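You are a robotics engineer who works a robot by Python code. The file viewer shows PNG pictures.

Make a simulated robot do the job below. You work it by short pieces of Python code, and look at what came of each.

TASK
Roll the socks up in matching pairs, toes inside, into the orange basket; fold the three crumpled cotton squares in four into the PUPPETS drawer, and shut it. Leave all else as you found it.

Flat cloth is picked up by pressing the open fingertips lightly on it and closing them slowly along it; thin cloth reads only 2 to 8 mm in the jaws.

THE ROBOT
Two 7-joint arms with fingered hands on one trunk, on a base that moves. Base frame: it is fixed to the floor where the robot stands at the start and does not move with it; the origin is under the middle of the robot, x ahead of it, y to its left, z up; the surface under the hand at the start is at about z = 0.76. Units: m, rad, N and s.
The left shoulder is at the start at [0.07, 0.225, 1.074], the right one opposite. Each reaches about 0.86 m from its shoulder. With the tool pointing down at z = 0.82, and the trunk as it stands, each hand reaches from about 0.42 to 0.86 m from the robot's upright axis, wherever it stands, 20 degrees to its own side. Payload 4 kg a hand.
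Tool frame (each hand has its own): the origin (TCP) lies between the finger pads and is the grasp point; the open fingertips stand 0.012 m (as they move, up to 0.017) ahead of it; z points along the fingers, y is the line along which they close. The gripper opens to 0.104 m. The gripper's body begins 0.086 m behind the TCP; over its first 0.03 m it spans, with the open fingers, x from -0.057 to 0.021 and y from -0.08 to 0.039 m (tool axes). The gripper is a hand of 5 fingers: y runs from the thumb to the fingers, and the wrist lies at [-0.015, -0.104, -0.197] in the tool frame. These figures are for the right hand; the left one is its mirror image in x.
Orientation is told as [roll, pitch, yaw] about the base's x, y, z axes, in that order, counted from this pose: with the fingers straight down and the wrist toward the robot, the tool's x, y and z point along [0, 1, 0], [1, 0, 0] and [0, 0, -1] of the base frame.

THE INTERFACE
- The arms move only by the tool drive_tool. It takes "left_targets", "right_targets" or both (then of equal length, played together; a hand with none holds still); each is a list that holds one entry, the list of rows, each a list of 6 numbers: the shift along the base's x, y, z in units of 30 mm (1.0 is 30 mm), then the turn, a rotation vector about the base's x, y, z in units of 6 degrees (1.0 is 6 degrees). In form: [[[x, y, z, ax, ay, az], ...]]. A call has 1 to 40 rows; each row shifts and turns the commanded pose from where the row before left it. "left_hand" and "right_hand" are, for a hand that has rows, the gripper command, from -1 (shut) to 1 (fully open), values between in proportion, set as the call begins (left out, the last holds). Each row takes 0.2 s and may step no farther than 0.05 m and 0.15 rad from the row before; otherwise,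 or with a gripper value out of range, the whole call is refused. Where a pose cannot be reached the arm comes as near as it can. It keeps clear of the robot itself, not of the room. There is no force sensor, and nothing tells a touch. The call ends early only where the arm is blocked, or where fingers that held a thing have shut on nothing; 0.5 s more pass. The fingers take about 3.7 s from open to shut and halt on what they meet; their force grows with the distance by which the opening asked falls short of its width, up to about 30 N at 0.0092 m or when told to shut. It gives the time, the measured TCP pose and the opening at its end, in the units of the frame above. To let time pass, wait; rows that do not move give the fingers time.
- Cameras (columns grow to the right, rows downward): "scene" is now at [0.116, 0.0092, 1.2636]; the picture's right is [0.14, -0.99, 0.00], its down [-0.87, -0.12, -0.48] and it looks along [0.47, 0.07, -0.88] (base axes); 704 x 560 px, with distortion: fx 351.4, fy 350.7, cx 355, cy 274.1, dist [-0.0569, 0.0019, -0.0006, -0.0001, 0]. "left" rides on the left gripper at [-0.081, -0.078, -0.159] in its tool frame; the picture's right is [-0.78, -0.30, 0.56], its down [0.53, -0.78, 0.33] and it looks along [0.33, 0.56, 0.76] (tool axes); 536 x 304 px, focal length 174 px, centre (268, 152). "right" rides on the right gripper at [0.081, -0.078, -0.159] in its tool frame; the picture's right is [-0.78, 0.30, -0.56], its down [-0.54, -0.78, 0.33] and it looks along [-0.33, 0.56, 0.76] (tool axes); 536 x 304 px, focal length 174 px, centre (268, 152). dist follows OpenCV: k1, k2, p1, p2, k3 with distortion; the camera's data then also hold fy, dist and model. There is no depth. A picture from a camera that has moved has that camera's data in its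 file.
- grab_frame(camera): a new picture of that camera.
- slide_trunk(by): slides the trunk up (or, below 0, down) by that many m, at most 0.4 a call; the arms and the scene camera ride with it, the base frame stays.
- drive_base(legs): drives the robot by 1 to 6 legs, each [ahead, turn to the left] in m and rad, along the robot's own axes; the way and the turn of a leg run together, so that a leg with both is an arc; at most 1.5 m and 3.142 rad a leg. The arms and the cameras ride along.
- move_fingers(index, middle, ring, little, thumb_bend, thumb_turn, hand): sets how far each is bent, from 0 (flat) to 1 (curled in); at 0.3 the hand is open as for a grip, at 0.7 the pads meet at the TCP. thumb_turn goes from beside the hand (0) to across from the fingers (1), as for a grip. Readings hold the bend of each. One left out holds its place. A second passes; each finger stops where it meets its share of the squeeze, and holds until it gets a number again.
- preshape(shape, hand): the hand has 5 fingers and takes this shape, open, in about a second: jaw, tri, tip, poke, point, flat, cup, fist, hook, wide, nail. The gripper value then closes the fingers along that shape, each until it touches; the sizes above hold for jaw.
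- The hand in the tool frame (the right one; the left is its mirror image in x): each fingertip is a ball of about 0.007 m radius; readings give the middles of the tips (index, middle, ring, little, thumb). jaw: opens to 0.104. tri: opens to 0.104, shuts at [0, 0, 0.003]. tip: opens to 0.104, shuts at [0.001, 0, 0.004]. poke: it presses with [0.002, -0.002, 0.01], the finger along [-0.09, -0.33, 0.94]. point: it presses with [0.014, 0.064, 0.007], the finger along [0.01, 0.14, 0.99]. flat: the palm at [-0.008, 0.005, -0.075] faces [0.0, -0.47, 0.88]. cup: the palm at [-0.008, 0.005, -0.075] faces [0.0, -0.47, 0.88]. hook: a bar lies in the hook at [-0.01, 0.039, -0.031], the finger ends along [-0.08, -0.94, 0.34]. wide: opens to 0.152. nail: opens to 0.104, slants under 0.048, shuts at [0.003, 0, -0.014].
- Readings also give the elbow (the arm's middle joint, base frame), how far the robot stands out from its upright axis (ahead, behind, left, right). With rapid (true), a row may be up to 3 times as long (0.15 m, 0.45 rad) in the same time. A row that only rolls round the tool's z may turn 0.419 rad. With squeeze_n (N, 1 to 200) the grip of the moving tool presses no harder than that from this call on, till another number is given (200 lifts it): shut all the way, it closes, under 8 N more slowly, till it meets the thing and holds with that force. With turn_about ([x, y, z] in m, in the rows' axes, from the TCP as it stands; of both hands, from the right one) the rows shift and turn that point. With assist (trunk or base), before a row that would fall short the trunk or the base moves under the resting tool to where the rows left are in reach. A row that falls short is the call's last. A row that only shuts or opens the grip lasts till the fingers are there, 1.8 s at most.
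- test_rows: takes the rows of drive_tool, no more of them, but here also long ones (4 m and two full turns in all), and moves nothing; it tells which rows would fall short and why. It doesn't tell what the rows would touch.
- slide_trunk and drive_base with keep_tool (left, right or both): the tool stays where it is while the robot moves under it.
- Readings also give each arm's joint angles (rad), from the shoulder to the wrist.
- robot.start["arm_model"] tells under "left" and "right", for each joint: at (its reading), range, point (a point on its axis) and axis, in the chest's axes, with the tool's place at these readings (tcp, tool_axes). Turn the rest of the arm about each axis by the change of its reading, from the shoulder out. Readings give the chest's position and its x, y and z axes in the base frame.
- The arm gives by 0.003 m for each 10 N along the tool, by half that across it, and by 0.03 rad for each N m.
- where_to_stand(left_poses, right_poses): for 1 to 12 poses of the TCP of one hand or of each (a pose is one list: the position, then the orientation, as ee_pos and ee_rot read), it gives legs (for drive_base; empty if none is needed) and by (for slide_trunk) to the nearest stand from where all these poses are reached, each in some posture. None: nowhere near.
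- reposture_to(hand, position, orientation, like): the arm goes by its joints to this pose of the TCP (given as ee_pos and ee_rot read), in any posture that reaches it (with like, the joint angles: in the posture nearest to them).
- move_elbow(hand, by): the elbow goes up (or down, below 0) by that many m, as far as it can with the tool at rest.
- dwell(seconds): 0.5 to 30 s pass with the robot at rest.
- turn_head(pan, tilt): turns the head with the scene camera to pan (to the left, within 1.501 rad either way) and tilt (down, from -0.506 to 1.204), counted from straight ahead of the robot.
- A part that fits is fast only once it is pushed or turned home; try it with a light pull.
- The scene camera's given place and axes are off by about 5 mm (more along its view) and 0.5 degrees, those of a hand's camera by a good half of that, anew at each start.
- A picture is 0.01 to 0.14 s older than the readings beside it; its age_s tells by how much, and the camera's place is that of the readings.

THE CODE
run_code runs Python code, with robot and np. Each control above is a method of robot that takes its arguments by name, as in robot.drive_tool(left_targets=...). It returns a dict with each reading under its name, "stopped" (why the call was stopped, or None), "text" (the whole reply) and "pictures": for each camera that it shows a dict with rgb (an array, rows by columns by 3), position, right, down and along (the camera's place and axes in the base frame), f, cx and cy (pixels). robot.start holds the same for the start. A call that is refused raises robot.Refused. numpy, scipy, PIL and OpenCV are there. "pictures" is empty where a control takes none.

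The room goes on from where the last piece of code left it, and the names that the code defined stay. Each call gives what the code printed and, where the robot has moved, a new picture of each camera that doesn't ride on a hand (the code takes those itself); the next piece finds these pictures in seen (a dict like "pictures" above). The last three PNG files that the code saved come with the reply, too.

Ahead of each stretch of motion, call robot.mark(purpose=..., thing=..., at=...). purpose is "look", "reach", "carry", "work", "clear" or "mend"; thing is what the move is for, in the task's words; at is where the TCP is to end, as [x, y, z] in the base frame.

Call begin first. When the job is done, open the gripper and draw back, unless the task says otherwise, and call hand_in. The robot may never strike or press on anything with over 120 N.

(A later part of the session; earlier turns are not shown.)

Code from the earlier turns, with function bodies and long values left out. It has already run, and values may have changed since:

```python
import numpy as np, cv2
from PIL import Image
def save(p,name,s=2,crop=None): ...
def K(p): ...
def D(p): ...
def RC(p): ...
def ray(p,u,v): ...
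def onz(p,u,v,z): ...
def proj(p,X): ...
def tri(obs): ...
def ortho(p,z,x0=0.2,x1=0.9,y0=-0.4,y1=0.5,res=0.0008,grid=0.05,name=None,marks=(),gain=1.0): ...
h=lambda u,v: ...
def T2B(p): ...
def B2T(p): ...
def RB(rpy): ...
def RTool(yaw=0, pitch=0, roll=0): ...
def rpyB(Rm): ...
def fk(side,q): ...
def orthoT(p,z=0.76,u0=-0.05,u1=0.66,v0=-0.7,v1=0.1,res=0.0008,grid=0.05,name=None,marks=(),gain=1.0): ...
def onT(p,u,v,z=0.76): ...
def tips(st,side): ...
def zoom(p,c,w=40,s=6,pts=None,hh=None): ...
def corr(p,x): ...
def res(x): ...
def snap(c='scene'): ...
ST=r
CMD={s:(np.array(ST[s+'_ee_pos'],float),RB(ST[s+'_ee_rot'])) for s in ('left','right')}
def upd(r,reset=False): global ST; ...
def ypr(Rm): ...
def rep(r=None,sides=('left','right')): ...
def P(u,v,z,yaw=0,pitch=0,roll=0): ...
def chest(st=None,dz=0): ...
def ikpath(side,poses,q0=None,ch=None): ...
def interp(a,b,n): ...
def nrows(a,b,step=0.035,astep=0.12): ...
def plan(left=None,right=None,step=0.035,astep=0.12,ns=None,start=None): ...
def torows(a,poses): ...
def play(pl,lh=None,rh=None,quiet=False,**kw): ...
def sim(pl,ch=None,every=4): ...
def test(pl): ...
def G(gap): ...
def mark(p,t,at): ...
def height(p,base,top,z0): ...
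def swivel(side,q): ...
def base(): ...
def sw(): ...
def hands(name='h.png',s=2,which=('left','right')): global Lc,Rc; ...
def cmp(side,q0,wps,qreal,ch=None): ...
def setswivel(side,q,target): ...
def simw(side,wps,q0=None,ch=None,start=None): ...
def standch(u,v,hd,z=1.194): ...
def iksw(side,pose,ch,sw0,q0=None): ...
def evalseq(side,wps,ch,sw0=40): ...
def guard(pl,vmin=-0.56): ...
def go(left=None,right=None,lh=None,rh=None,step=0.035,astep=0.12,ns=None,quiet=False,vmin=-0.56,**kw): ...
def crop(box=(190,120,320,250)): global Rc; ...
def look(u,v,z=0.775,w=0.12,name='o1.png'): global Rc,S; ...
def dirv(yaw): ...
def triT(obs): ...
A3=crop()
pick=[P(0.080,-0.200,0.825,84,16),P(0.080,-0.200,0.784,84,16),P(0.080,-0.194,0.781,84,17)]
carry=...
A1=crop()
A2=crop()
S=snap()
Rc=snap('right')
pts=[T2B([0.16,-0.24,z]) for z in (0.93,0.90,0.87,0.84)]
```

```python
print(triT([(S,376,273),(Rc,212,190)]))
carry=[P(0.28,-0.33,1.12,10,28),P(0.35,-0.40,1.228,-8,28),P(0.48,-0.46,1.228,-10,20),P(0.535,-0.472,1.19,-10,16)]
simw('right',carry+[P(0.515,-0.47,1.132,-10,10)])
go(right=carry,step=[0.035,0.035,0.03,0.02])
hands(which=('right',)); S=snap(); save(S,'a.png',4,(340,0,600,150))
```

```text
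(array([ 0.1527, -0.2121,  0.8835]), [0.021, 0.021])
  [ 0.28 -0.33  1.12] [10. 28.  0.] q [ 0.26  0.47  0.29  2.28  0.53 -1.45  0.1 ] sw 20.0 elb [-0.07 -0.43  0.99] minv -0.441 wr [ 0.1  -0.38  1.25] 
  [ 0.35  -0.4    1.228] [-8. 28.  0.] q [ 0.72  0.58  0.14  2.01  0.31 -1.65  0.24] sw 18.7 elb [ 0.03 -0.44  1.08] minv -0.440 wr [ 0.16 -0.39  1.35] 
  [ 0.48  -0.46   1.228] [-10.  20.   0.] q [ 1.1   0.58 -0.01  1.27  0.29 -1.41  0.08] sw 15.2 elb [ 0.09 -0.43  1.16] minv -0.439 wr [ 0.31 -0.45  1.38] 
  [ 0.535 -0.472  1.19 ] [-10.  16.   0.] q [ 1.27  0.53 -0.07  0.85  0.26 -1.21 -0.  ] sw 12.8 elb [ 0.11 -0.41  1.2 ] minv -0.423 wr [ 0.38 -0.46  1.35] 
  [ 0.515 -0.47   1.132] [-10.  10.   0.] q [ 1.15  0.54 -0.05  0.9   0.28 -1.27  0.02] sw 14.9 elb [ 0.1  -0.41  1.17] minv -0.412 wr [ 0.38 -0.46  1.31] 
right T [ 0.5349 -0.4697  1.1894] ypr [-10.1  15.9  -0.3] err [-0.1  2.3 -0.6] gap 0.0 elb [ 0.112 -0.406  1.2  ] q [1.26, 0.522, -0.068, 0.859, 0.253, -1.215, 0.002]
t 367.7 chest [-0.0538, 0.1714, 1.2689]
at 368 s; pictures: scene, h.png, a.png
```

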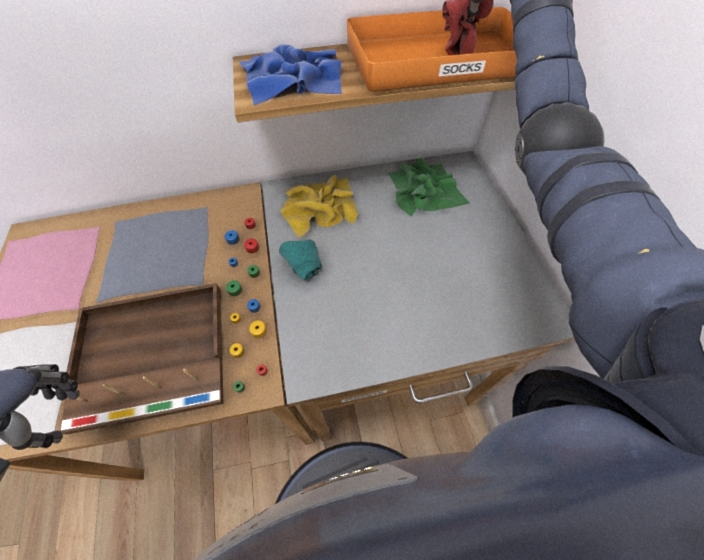

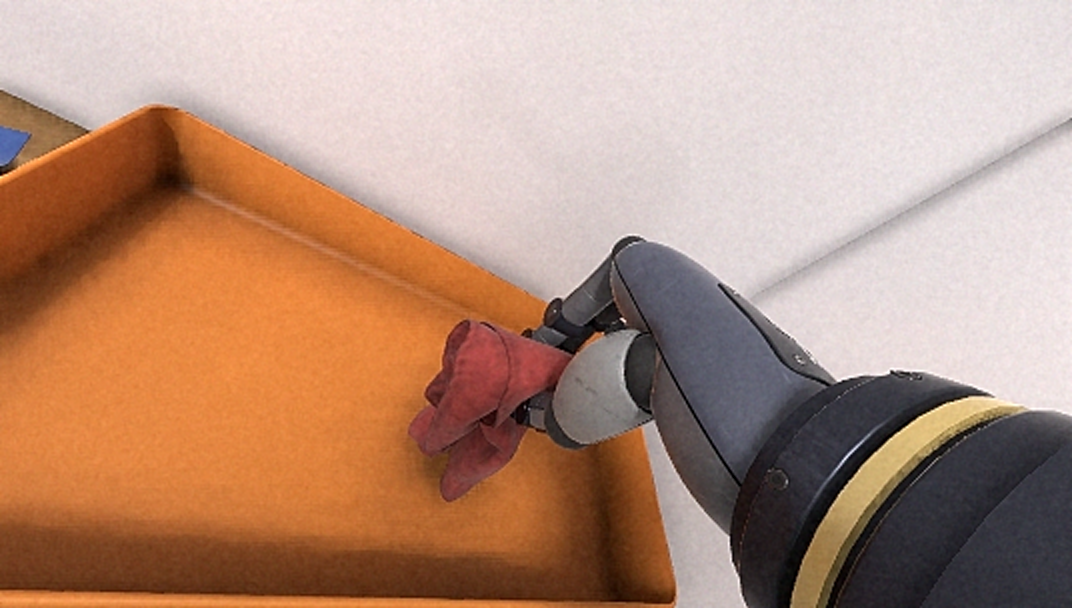

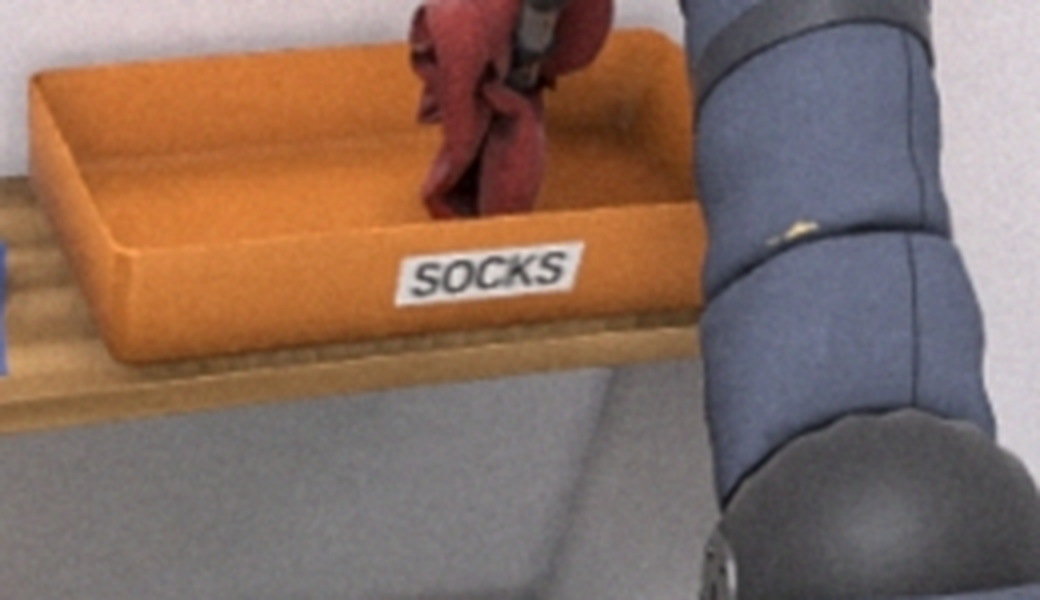

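```python
mark('look','red socks',CMD['right'])
upd(robot.turn_head(pan=-0.55,tilt=0.55)); S=snap(); Rc=snap('right')
c=proj(S,T2B([0.53,-0.47,1.16]))[0]; print(c)
pts=[T2B([0.535,-0.47,z]) for z in (1.19,1.16,1.13,1.10)]
Image.fromarray(np.hstack([zoom(S,c,50,7,pts),zoom(dict(Rc,rgb=np.clip(Rc['rgb']*1.5,0,255).astype(np.uint8)),(240,205),50,7,pts)])).save('a.png')
orthoT(Rc,1.155,u0=0.38,u1=0.68,v0=-0.68,v1=-0.2,res=0.0005,name='o1.png')
```

```text
[384.98501969 225.0737891 ]
at 369 s; pictures: scene, a.png, o1.png
```

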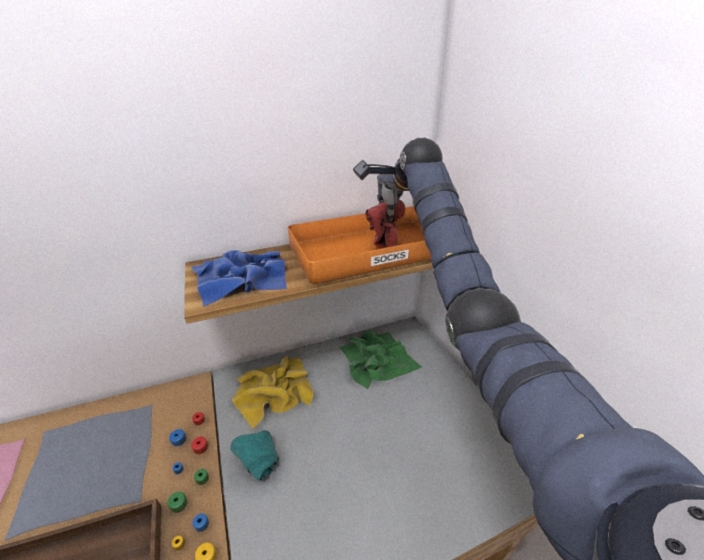

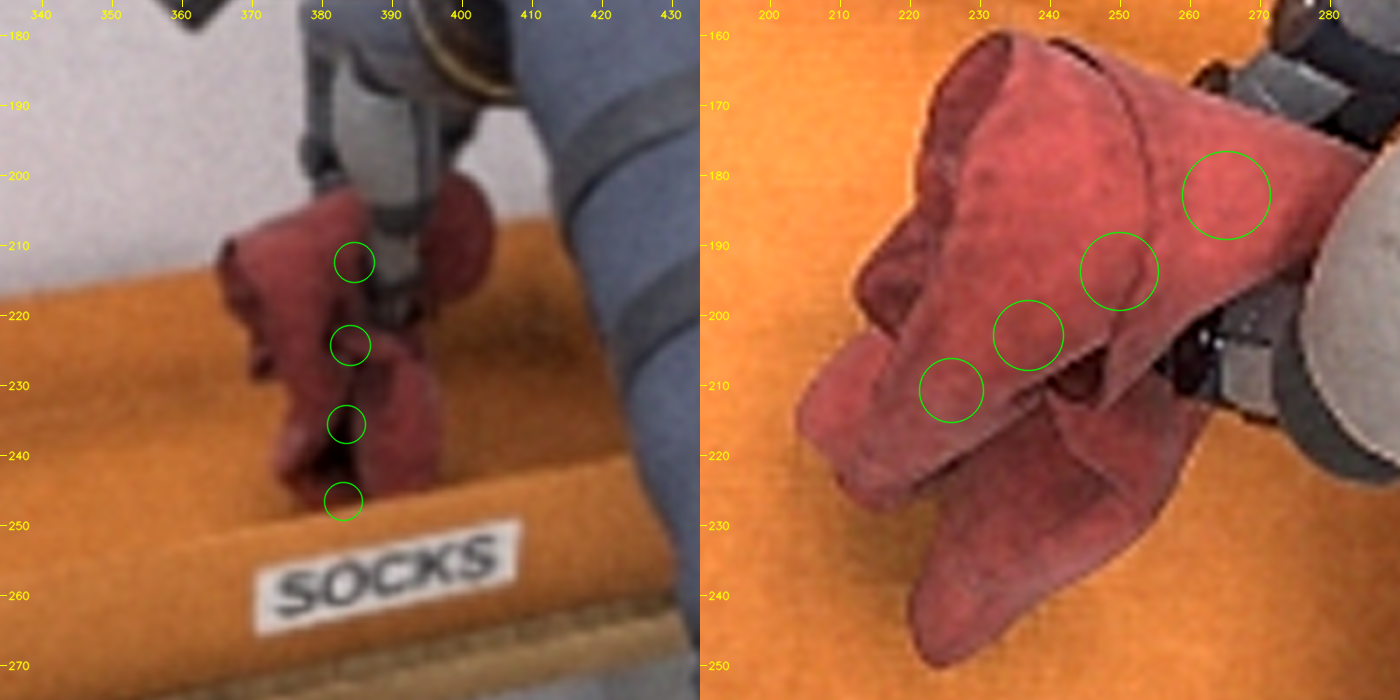

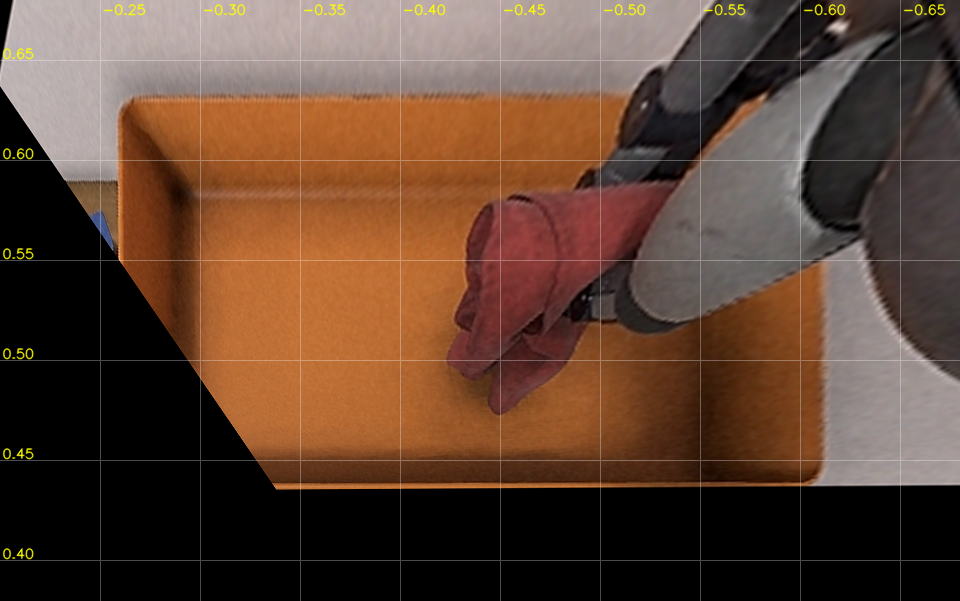

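```python
mark('carry','red socks',P(0.505,-0.47,1.132))
go(right=[P(0.555,-0.472,1.215,-10,24),P(0.582,-0.475,1.205,-10,28),P(0.580,-0.475,1.185,-10,28)],step=0.014,quiet=True); A1=crop((180,130,310,260))
go(right=[P(0.535,-0.472,1.165,-10,20),P(0.502,-0.470,1.145,-10,14)],step=0.009); A2=crop((180,130,310,260))
S=snap(); c=proj(S,T2B([0.52,-0.47,1.15]))[0].astype(int)
save(np.hstack([A1,A2,S['rgb'][c[1]-65:c[1]+65,c[0]-65:c[0]+65]]),'a.png',4)
```

```text
right T [ 0.5019 -0.4676  1.1454] ypr [-10.2  13.9   0. ] err [-0.1  2.4  0.4] gap 0.0 elb [ 0.091 -0.419  1.149] q [1.059, 0.552, -0.017, 1.089, 0.286, -1.297, 0.054]
t 373.7 chest [-0.0541, 0.1711, 1.2689]
at 374 s; pictures: scene, a.png
```

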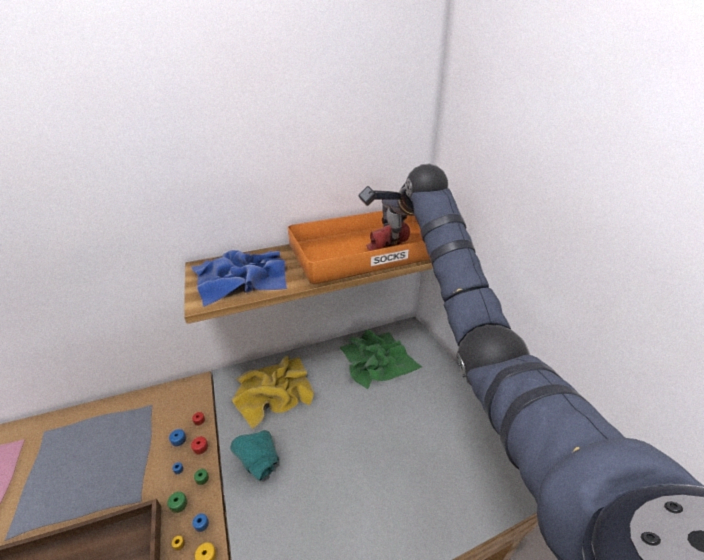

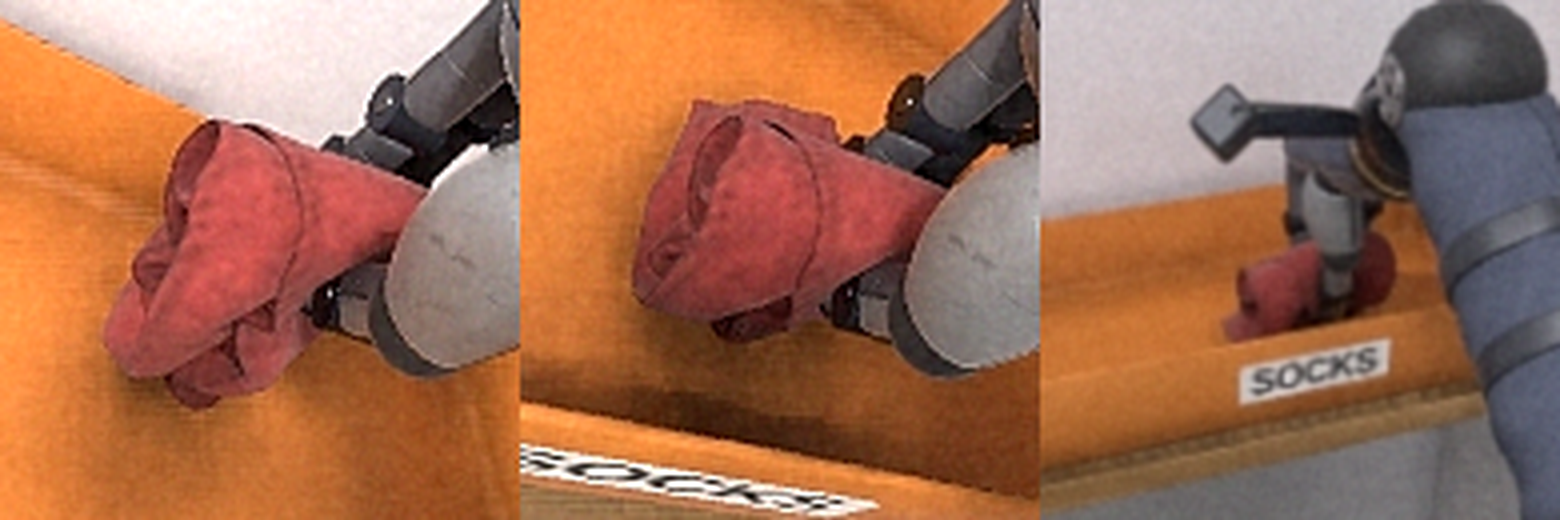

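```python
wp=[P(0.511,-0.470,1.133,-10,2)]; simw('right',wp)
go(right=wp,step=0.006,astep=0.06)
mark('clear','red socks',P(0.49,-0.46,1.22))
go(right=[P(0.514,-0.470,1.136,-10,4),P(0.512,-0.470,1.19,-10,10),P(0.49,-0.455,1.225,-8,18)],ns=[8,4,2],rh=G(0.052))
hands(which=('right',)); S=snap(); c=proj(S,T2B([0.52,-0.47,1.14]))[0].astype(int)
Image.fromarray(np.hstack([orthoT(Rc,1.13,u0=0.40,u1=0.66,v0=-0.62,v1=-0.34,res=0.0004,grid=0.02,gain=1.3),cv2.resize(S['rgb'][c[1]-50:c[1]+50,c[0]-50:c[0]+50],(650,650),interpolation=cv2.INTER_CUBIC)])).save('a.png')
```

```text
[ 0.511 -0.47   1.133] [-10.   2.   0.] q [ 1.31  0.51 -0.1   0.68  0.26 -1.33 -0.03] sw 12.8 elb [ 0.12 -0.4   1.21] minv -0.415 wr [ 0.4  -0.47  1.33] 
right T [ 0.5112 -0.4671  1.1336] ypr [-10.   2.  -0.] err [0.2 2.9 0.6] gap 0.0 elb [ 0.117 -0.402  1.212] q [1.304, 0.511, -0.094, 0.693, 0.26, -1.333, -0.021]
t 375.0 chest [-0.0539, 0.1715, 1.2689]
right T [ 0.4898 -0.453   1.226 ] ypr [-8.  18.1 -0.2] err [-0.2  2.   1. ] gap 0.0517 elb [ 0.1   -0.419  1.173] q [1.15, 0.555, -0.024, 1.192, 0.298, -1.405, 0.037]
t 378.4 chest [-0.0543, 0.1712, 1.2689]
at 379 s; pictures: scene, h.png, a.png
```

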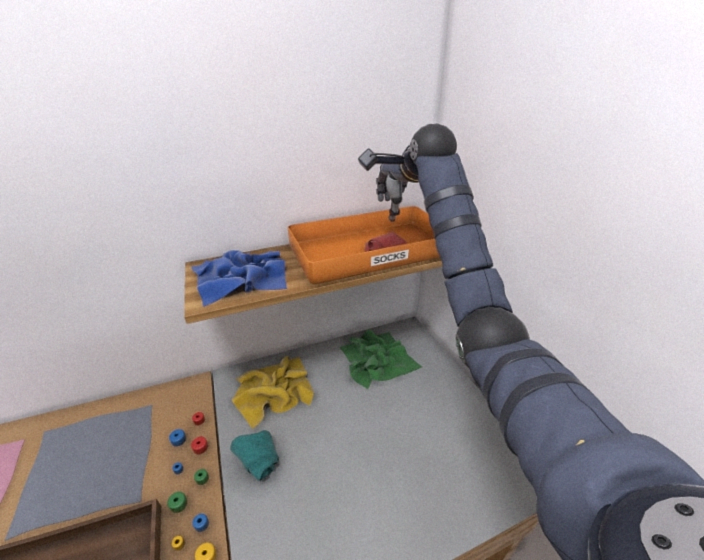

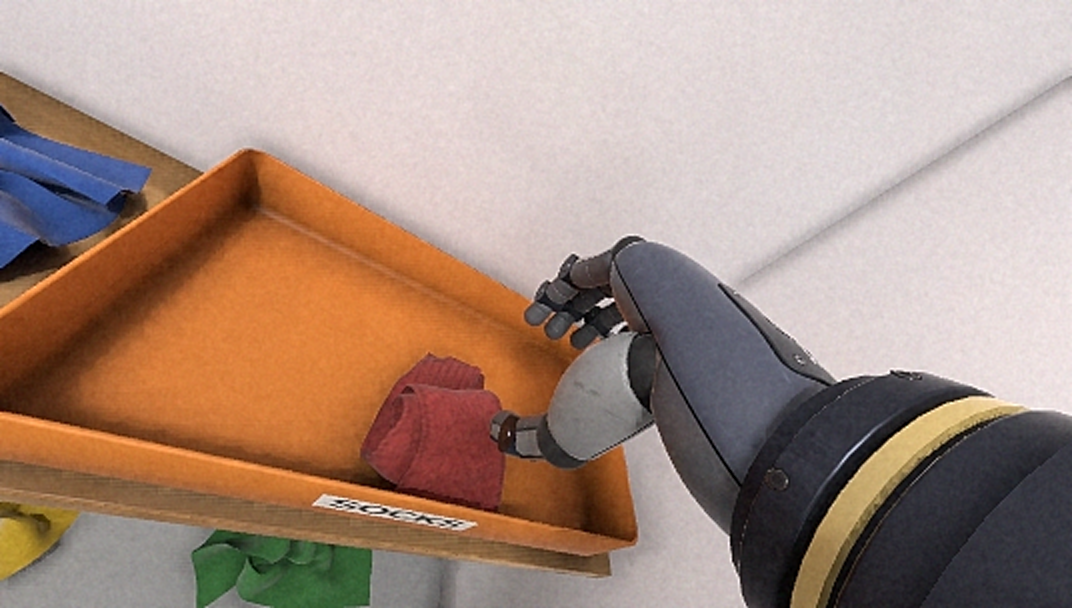

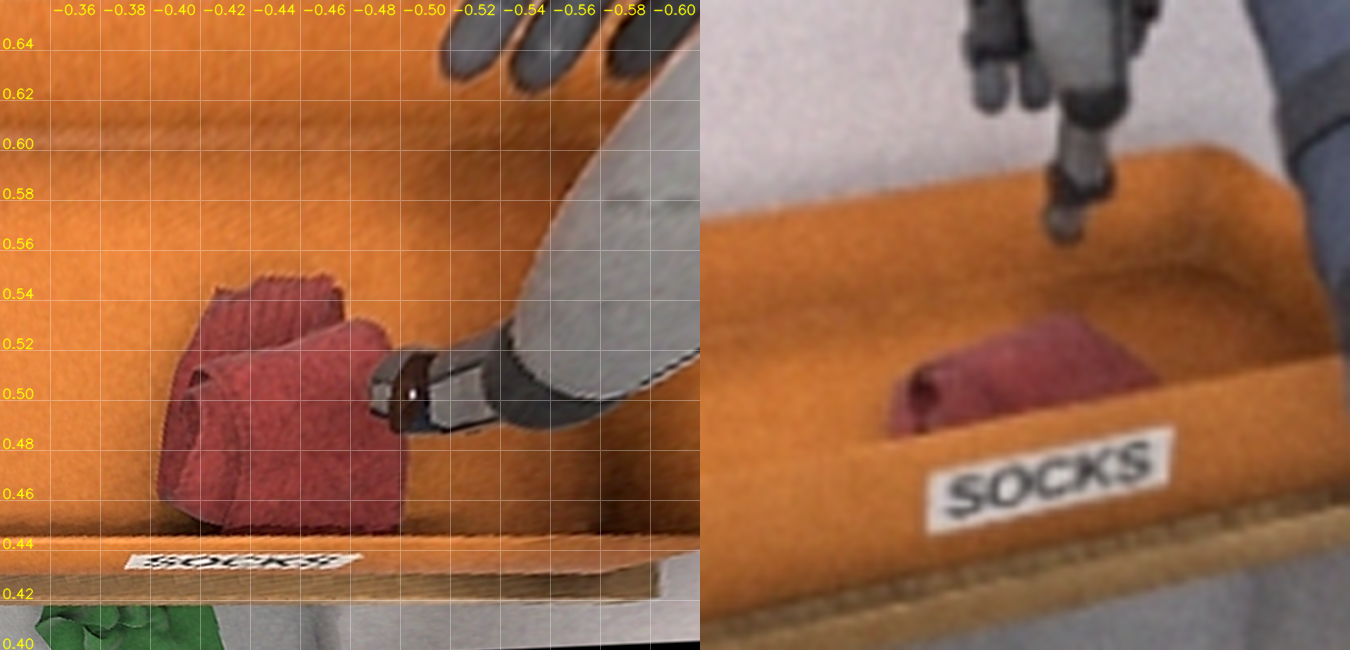

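```python
mark('work','red socks',P(0.54,-0.46,1.141))
wp=[P(0.476,-0.462,1.19,-5,6),P(0.476,-0.462,1.153,-5,4)]
roll=[P(0.476+0.03*t+0.033*np.sin(t),-0.462,1.153-0.022*(1-np.cos(t)),-5,4+10*t) for t in np.linspace(0.15,1.2,8)]
simw('right',wp+roll[-1:])
go(right=wp,ns=[8,4],rh=G(0.004),quiet=True); A1=crop((180,130,310,260))
go(right=roll,step=0.012); A2=crop((180,130,310,260))
mark('clear','red socks',P(0.49,-0.45,1.225))
go(right=[P(0.548,-0.462,1.185,-5,20),P(0.50,-0.45,1.225,-5,20)],step=0.02,quiet=True)
Rc=snap('right'); S=snap(); c=proj(S,T2B([0.52,-0.47,1.14]))[0].astype(int)
save(np.hstack([A1,A2]),'b.png',4)
Image.fromarray(np.hstack([orthoT(Rc,1.13,u0=0.40,u1=0.66,v0=-0.62,v1=-0.34,res=0.0004,grid=0.02,gain=1.3),cv2.resize(S['rgb'][c[1]-50:c[1]+50,c[0]-50:c[0]+50],(650,650),interpolation=cv2.INTER_CUBIC)])).save('a.png')
```

```text
[ 0.476 -0.462  1.19 ] [-5.  6.  0.] q [ 1.22  0.57 -0.05  1.02  0.35 -1.52 -0.05] sw 13.5 elb [ 0.1  -0.42  1.19] minv -0.421 wr [ 0.35 -0.47  1.38] 
  [ 0.476 -0.462  1.153] [-5.  4.  0.] q [ 1.16  0.56 -0.04  1.01  0.36 -1.49 -0.05] sw 14.6 elb [ 0.1  -0.42  1.18] minv -0.421 wr [ 0.36 -0.47  1.34] 
  [ 0.543 -0.462  1.139] [-5. 16.  0.] q [ 1.18  0.51 -0.04  0.82  0.34 -1.11 -0.1 ] sw 12.7 elb [ 0.11 -0.41  1.18] minv -0.418 wr [ 0.39 -0.46  1.3 ] 
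right T [ 0.5428 -0.4607  1.14  ] ypr [-4.9 15.7 -0.3] err [0.1 1.3 1. ] gap 0.0044 elb [ 0.108 -0.405  1.18 ] q [1.189, 0.513, -0.04, 0.817, 0.333, -1.119, -0.103]
t 384.1 chest [-0.054, 0.1711, 1.2689]
at 386 s; pictures: scene, b.png, a.png
```

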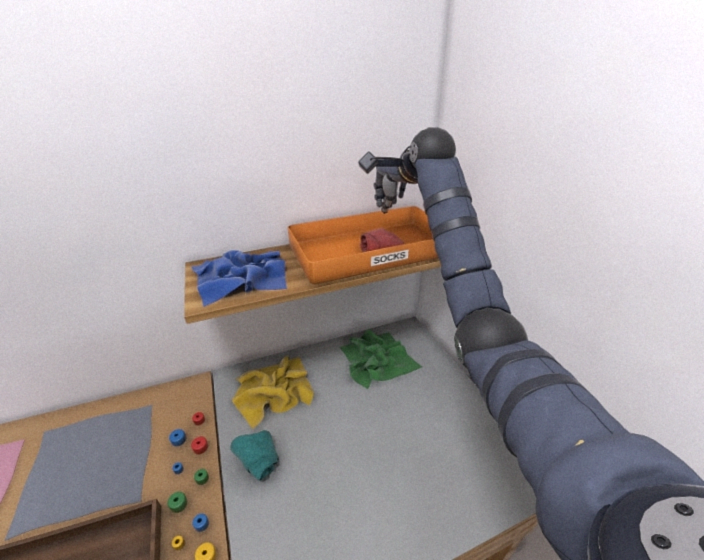

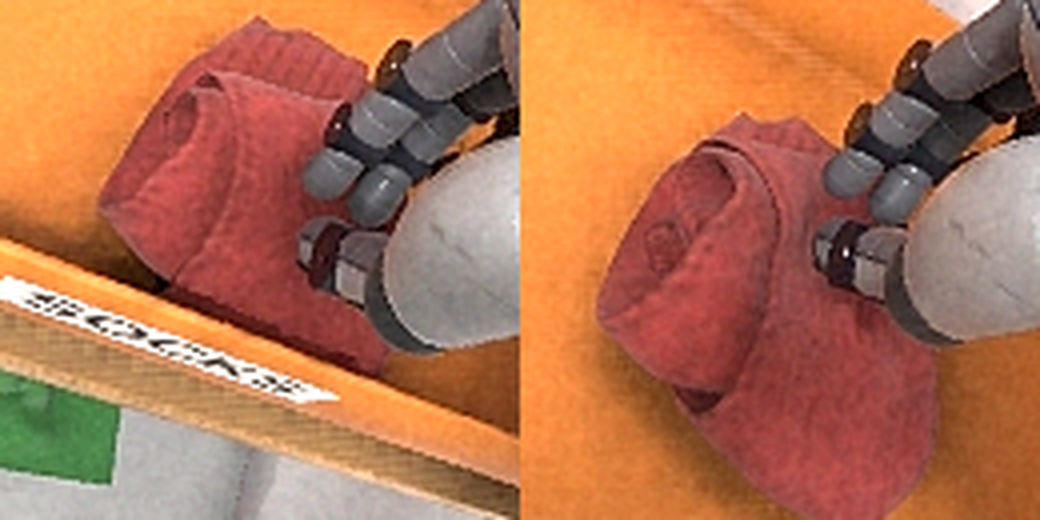

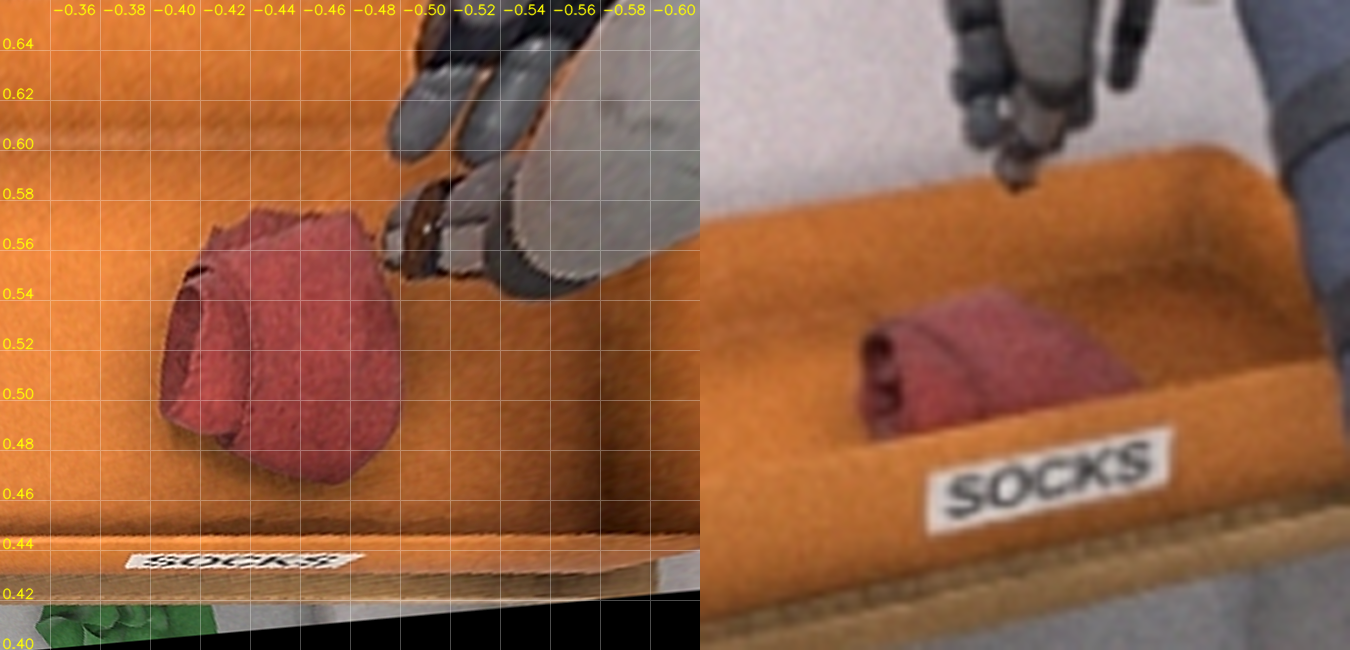

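```python
p=snap('scene'); save(p,'s.png') if False else None
from PIL import Image
Image.fromarray(p['rgb']).save('s.png')
rep(); print(base())
```

```text
left T [-0.0069  0.2782  0.9743] ypr [-9.1 -0.  -0.1] err [ 0.3 -0.4  0.1] gap 0.0393 elb [-0.311  0.47   1.343] q [0.084, 1.833, -0.686, 2.489, 0.555, -0.552, 1.094]
right T [ 0.4999 -0.4481  1.2252] ypr [-5.3 20.  -0.1] err [-0.1  1.9  0.2] gap 0.0031 elb [ 0.101 -0.417  1.172] q [1.15, 0.548, -0.014, 1.168, 0.332, -1.351, -0.009]
t 386.1 chest [-0.0539, 0.1712, 1.2689]
(array([-0.2984, -0.0813]), 9.56)
at 386 s; pictures: s.png
```

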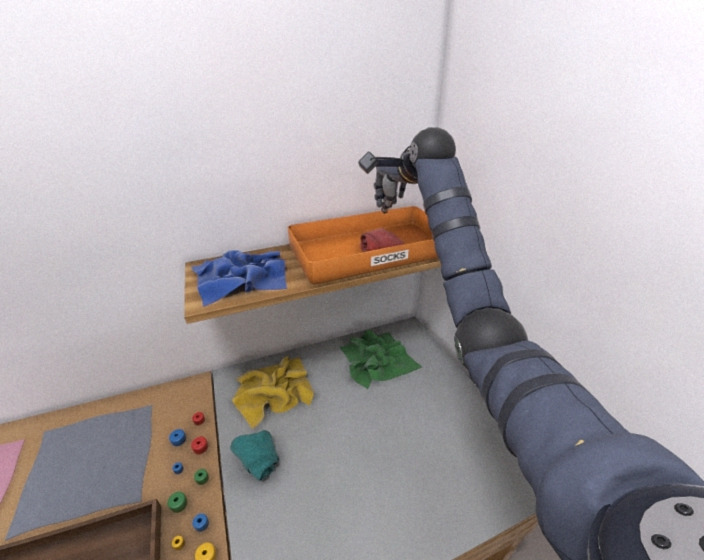

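```python
S=snap()
orthoT(S,0.785,0.2,0.46,-0.2,0.04,res=0.0004,grid=0.02,name='o1.png',gain=1.3)
Rc=snap('right'); Image.fromarray(Rc['rgb']).resize((1072,608)).save('r.png')
```

```text
at 386 s; pictures: o1.png, r.png
```

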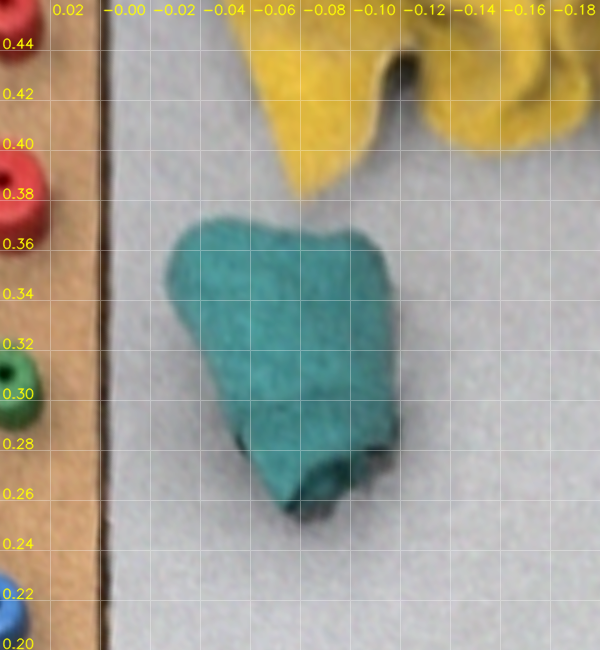

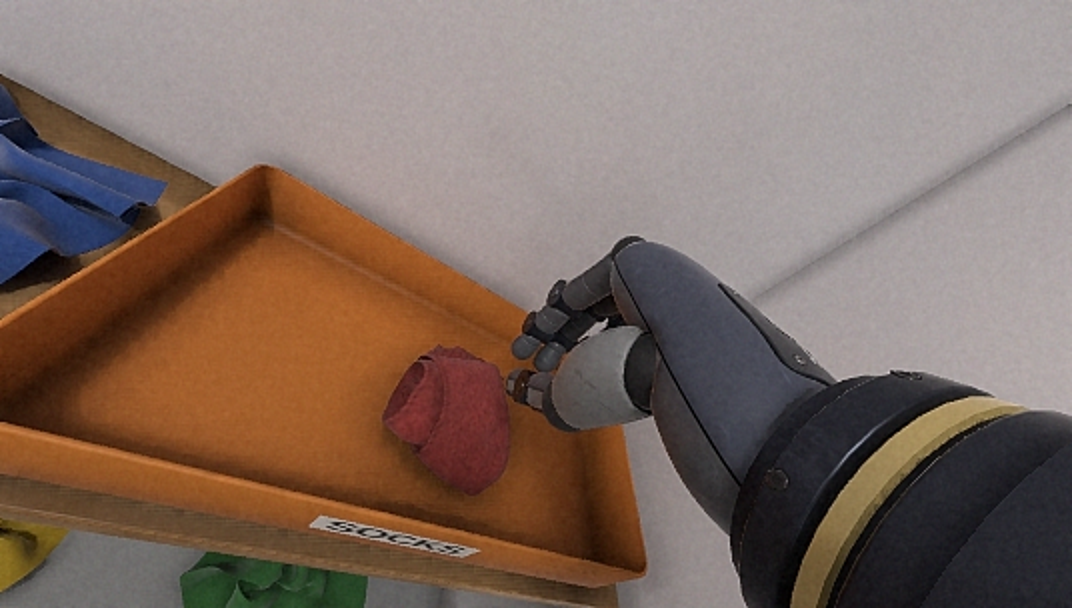

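```python
sw()
w1=[P(0.35,-0.38,1.228,0,26),P(0.27,-0.28,1.10,35,24),P(0.27,-0.15,0.90,80,18),P(0.312,-0.082,0.84,98,16),P(0.312,-0.082,0.781,98,16)]
q=simw('right',w1)
w2=[P(0.31,-0.09,0.88,95,16),P(0.27,-0.2,1.02,55,22),P(0.29,-0.30,1.16,15,26),P(0.36,-0.335,1.228,0,28),P(0.50,-0.335,1.228,0,28),P(0.57,-0.335,1.19,0,24),P(0.52,-0.335,1.133,0,2)]
q=simw('right',w2,q0=q,start=w1[-1])
print(robot.start['arm_model']['right'])
```

```text
swivel [119.5, 13.3]
  [ 0.35  -0.38   1.228] [ 0. 26.  0.] q [ 0.75  0.57  0.16  1.98  0.44 -1.67  0.16] sw 16.7 elb [ 0.04 -0.43  1.08] minv -0.435 wr [ 0.17 -0.39  1.36] 
  [ 0.27 -0.28  1.1 ] [35. 24.  0.] q [ 0.32  0.45  0.3   2.15  0.92 -1.5  -0.24] sw 17.7 elb [-0.06 -0.42  0.99] minv -0.434 wr [ 0.13 -0.39  1.24] 
  [ 0.27 -0.15  0.9 ] [80. 18.  0.] q [ 0.38  0.33 -0.08  1.5   1.22 -1.42 -1.1 ] sw 21.4 elb [-0.04 -0.37  0.99] minv -0.418 wr [ 0.26 -0.31  1.06] 
  [ 0.312 -0.082  0.84 ] [98. 16.  0.] q [ 0.73  0.17 -0.27  0.81  1.23 -1.45 -1.56] sw 19.2 elb [ 0.05 -0.3   1.04] minv -0.365 wr [ 0.35 -0.23  1.  ] 
  [ 0.312 -0.082  0.781] [98. 16.  0.] q [ 0.81  0.11 -0.26  0.45  1.24 -1.35 -1.8 ] sw 17.8 elb [ 0.06 -0.28  1.06] minv -0.298 wr [ 0.35 -0.23  0.94] 
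  [ 0.31 -0.09  0.88] [95. 16. -0.] q [ 0.68  0.21 -0.25  1.02  1.23 -1.49 -1.39] sw 19.8 elb [ 0.04 -0.32  1.03] minv -0.318 wr [ 0.34 -0.24  1.04] 
  [ 0.27 -0.2   1.02] [55. 22.  0.] q [ 0.29  0.39  0.1   1.95  1.05 -1.39 -0.55] sw 20.1 elb [-0.06 -0.4   0.98] minv -0.399 wr [ 0.18 -0.35  1.16] 
  [ 0.29 -0.3   1.16] [15. 26.  0.] q [ 0.48  0.45  0.21  2.23  0.57 -1.62  0.08] sw 16.4 elb [-0.01 -0.41  1.02] minv -0.412 wr [ 0.12 -0.36  1.29] 
  [ 0.36  -0.335  1.228] [-0. 28.  0.] q [ 0.77  0.48  0.07  2.    0.32 -1.65  0.2 ] sw 16.6 elb [ 0.05 -0.41  1.07] minv -0.411 wr [ 0.18 -0.35  1.35] 
  [ 0.5   -0.335  1.228] [-0. 28.  0.] q [ 1.03  0.41 -0.06  1.4   0.26 -1.3   0.1 ] sw 14.8 elb [ 0.1  -0.37  1.13] minv -0.403 wr [ 0.32 -0.35  1.35] 
  [ 0.57  -0.335  1.19 ] [ 0. 24.  0.] q [ 1.21  0.35 -0.11  0.93  0.24 -1.07  0.02] sw 12.9 elb [ 0.12 -0.35  1.18] minv -0.371 wr [ 0.39 -0.35  1.33] 
  [ 0.52  -0.335  1.133] [0. 2. 0.] q [ 1.27  0.34 -0.14  0.81  0.26 -1.39  0.01] sw 13.5 elb [ 0.13 -0.35  1.19] minv -0.351 wr [ 0.41 -0.35  1.33] 
{'at': [0.5983, -0.0075, -0.24435, 1.95093, -0.01955, -1.9059, 0.23702], 'range': [[-1.15192, 2.96706], [-0.40143, 2.56563], [-2.56563, 2.56563], [0.03491, 2.51327], [-2.86234, 2.86234], [-2.00713, 2.00713], [-3.00197, 3.00197]], 'point': [[0.0698, -0.1551, 0.0001], [0.0698, -0.2251, 0.0], [0.1256, -0.2244, -0.0817], [0.2718, -0.2178, -0.2616], [0.3412, -0.1939, -0.192], [0.4539, -0.1471, -0.0201], [0.487, -0.1471, -0.064]], 'axis': [[0.0, -1.0, -0.0001], [-0.8262, 0.0001, -0.5634], [0.5634, 0.0075, -0.8262], [0.2039, -0.9703, 0.1302], [0.5345, 0.2218, 0.8155], [0.1879, -0.972, 0.1412], [0.6024, 0.0005, -0.7982]], 'slides': [False, False, False, False, False, False, False], 'tcp': [0.5584, -0.132, -0.2172], 'tool_axes': [[-0.0005, 1.0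, 0.0002], [1.0, 0.0005, 0.0007], [0.0007, 0.0002, -1.0]]}
at 386 s; pictures: none, as the robot has not moved
```

```python
mark('reach','teal socks',P(0.312,-0.077,0.785))
go(right=[P(0.35,-0.38,1.228,0,26),P(0.27,-0.28,1.10,35,24),P(0.275,-0.15,0.90,80,18),P(0.311,-0.079,0.825,101,14)],rh=G(0.094),step=[0.045,0.045,0.045,0.035])
look(0.31,-0.08,0.785,0.1)
hands(which=('right',))
```

```text
right T [ 0.3112 -0.0777  0.8259] ypr [101.1  14.    0. ] err [0.2 1.3 0.9] gap 0.0965 elb [ 0.058 -0.29   1.051] q [0.784, 0.141, -0.304, 0.693, 1.211, -1.445, -1.635]
t 390.8 chest [-0.0544, 0.1704, 1.2693]
at 391 s; pictures: scene, o1.png, h.png
```

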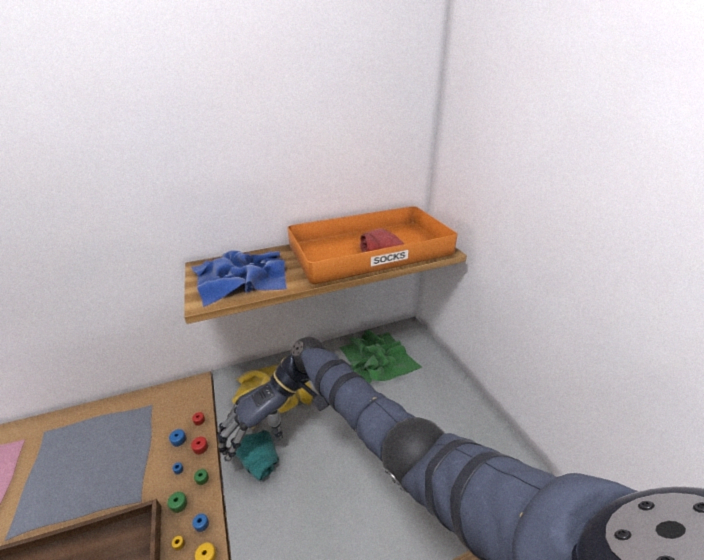

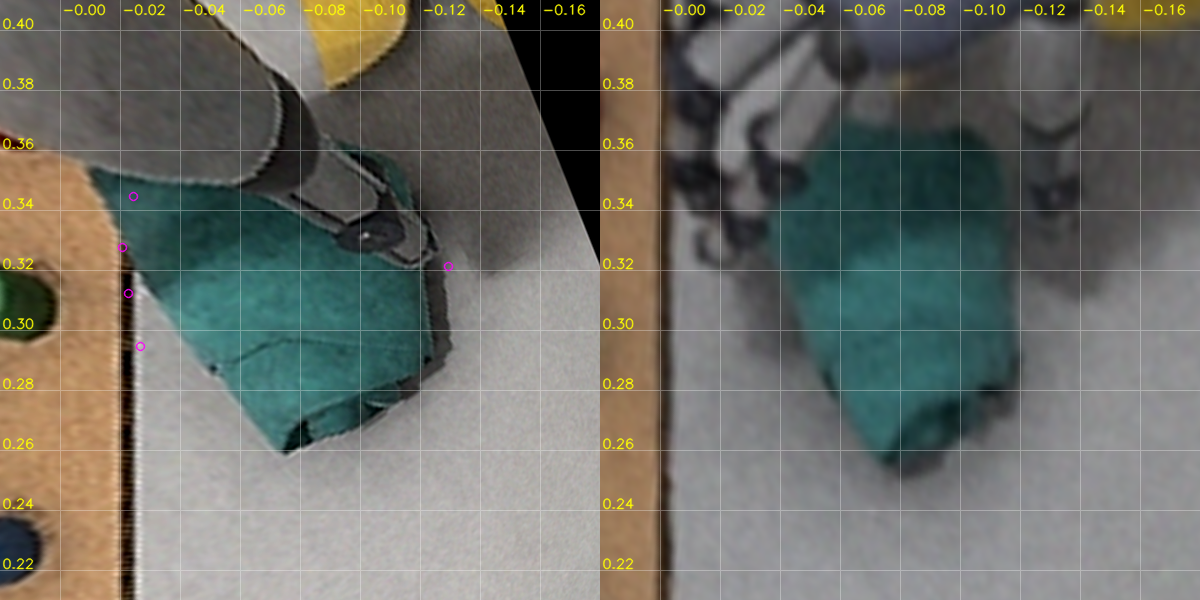

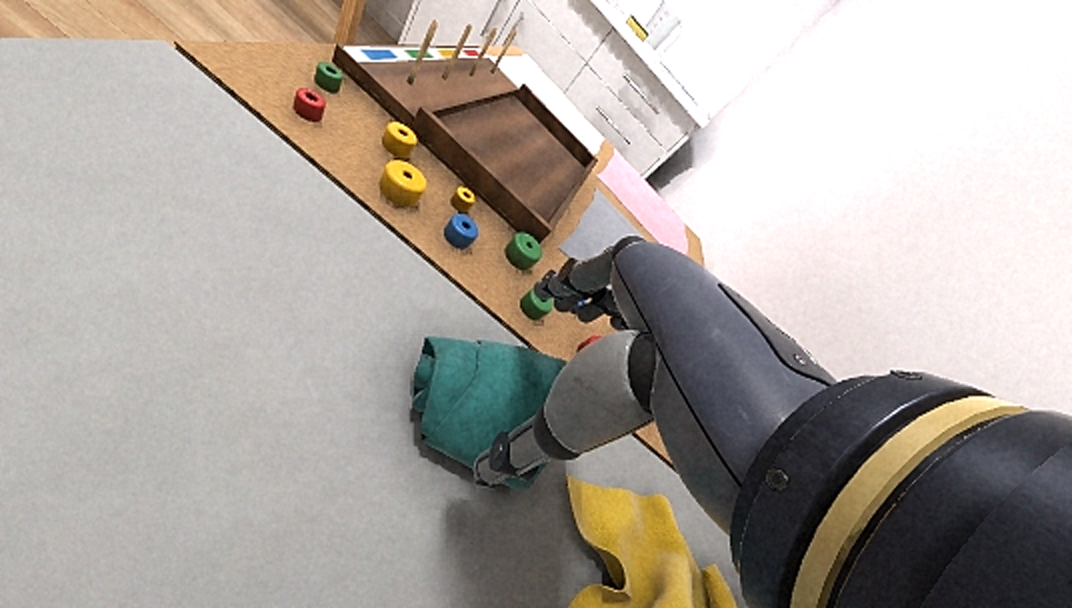

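```python
go(right=[P(0.313,-0.081,0.784,101,13)],step=0.016,quiet=True)
go(right=[P(0.313,-0.079,0.781,101,13)],rh=-1,ns=[12],squeeze_n=10)
print(ST['right_finger_gap'])
look(0.31,-0.08,0.785,0.1)
hands(which=('right',))
```

```text
right T [ 0.3137 -0.0769  0.7828] ypr [101.1  13.2  -0.2] err [0.7 2.1 1.8] gap 0.007 elb [ 0.075 -0.269  1.073] q [0.874, 0.086, -0.3, 0.374, 1.208, -1.347, -1.834]
t 399.3 chest [-0.0544, 0.1712, 1.2693]
0.007
at 400 s; pictures: scene, o1.png, h.png
```

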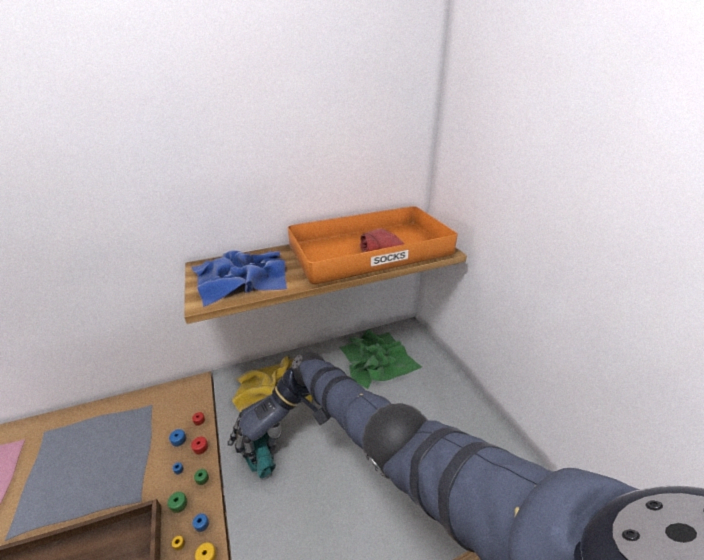

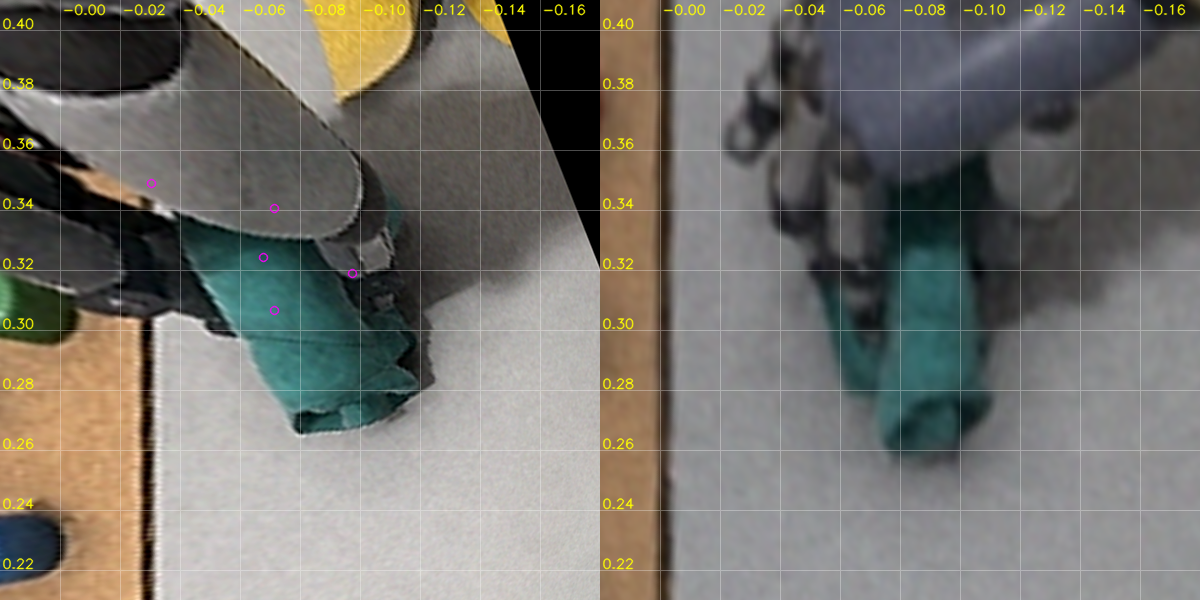

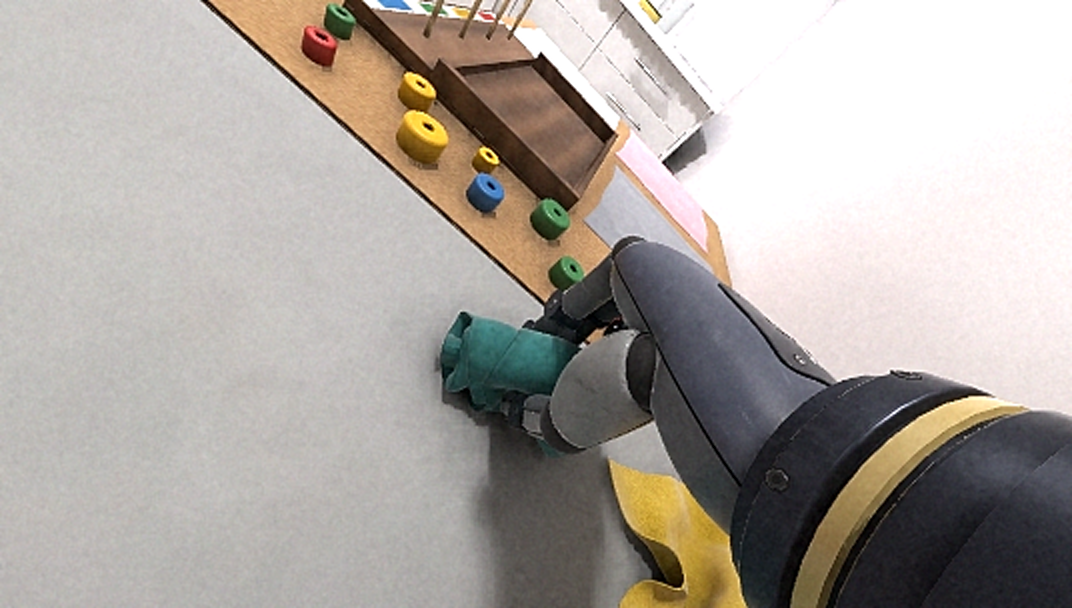

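```python
mark('carry','teal socks',P(0.52,-0.335,1.135))
go(right=[P(0.311,-0.083,0.84,99,14),P(0.30,-0.11,0.91,88,17),P(0.27,-0.2,1.02,55,22),P(0.29,-0.30,1.16,15,26),P(0.35,-0.33,1.225,3,28)],step=[0.018,0.03,0.035,0.035,0.035],astep=0.11)
S=snap(); hands(which=('right',))
q_=proj(S,np.array(ST['right_ee_pos']))[0]; Image.fromarray(zoom(S,q_+[0,15],55,7)).save('z.png')
```

```text
right T [ 0.3502 -0.3285  1.2264] ypr [ 3.1 28.  -0.2] err [0.2 1.5 1.4] gap 0.007 elb [ 0.047 -0.406  1.07 ] q [0.754, 0.476, 0.089, 2.035, 0.37, -1.66, 0.173]
t 404.7 chest [-0.0541, 0.171, 1.2693]
at 405 s; pictures: scene, h.png, z.png
```

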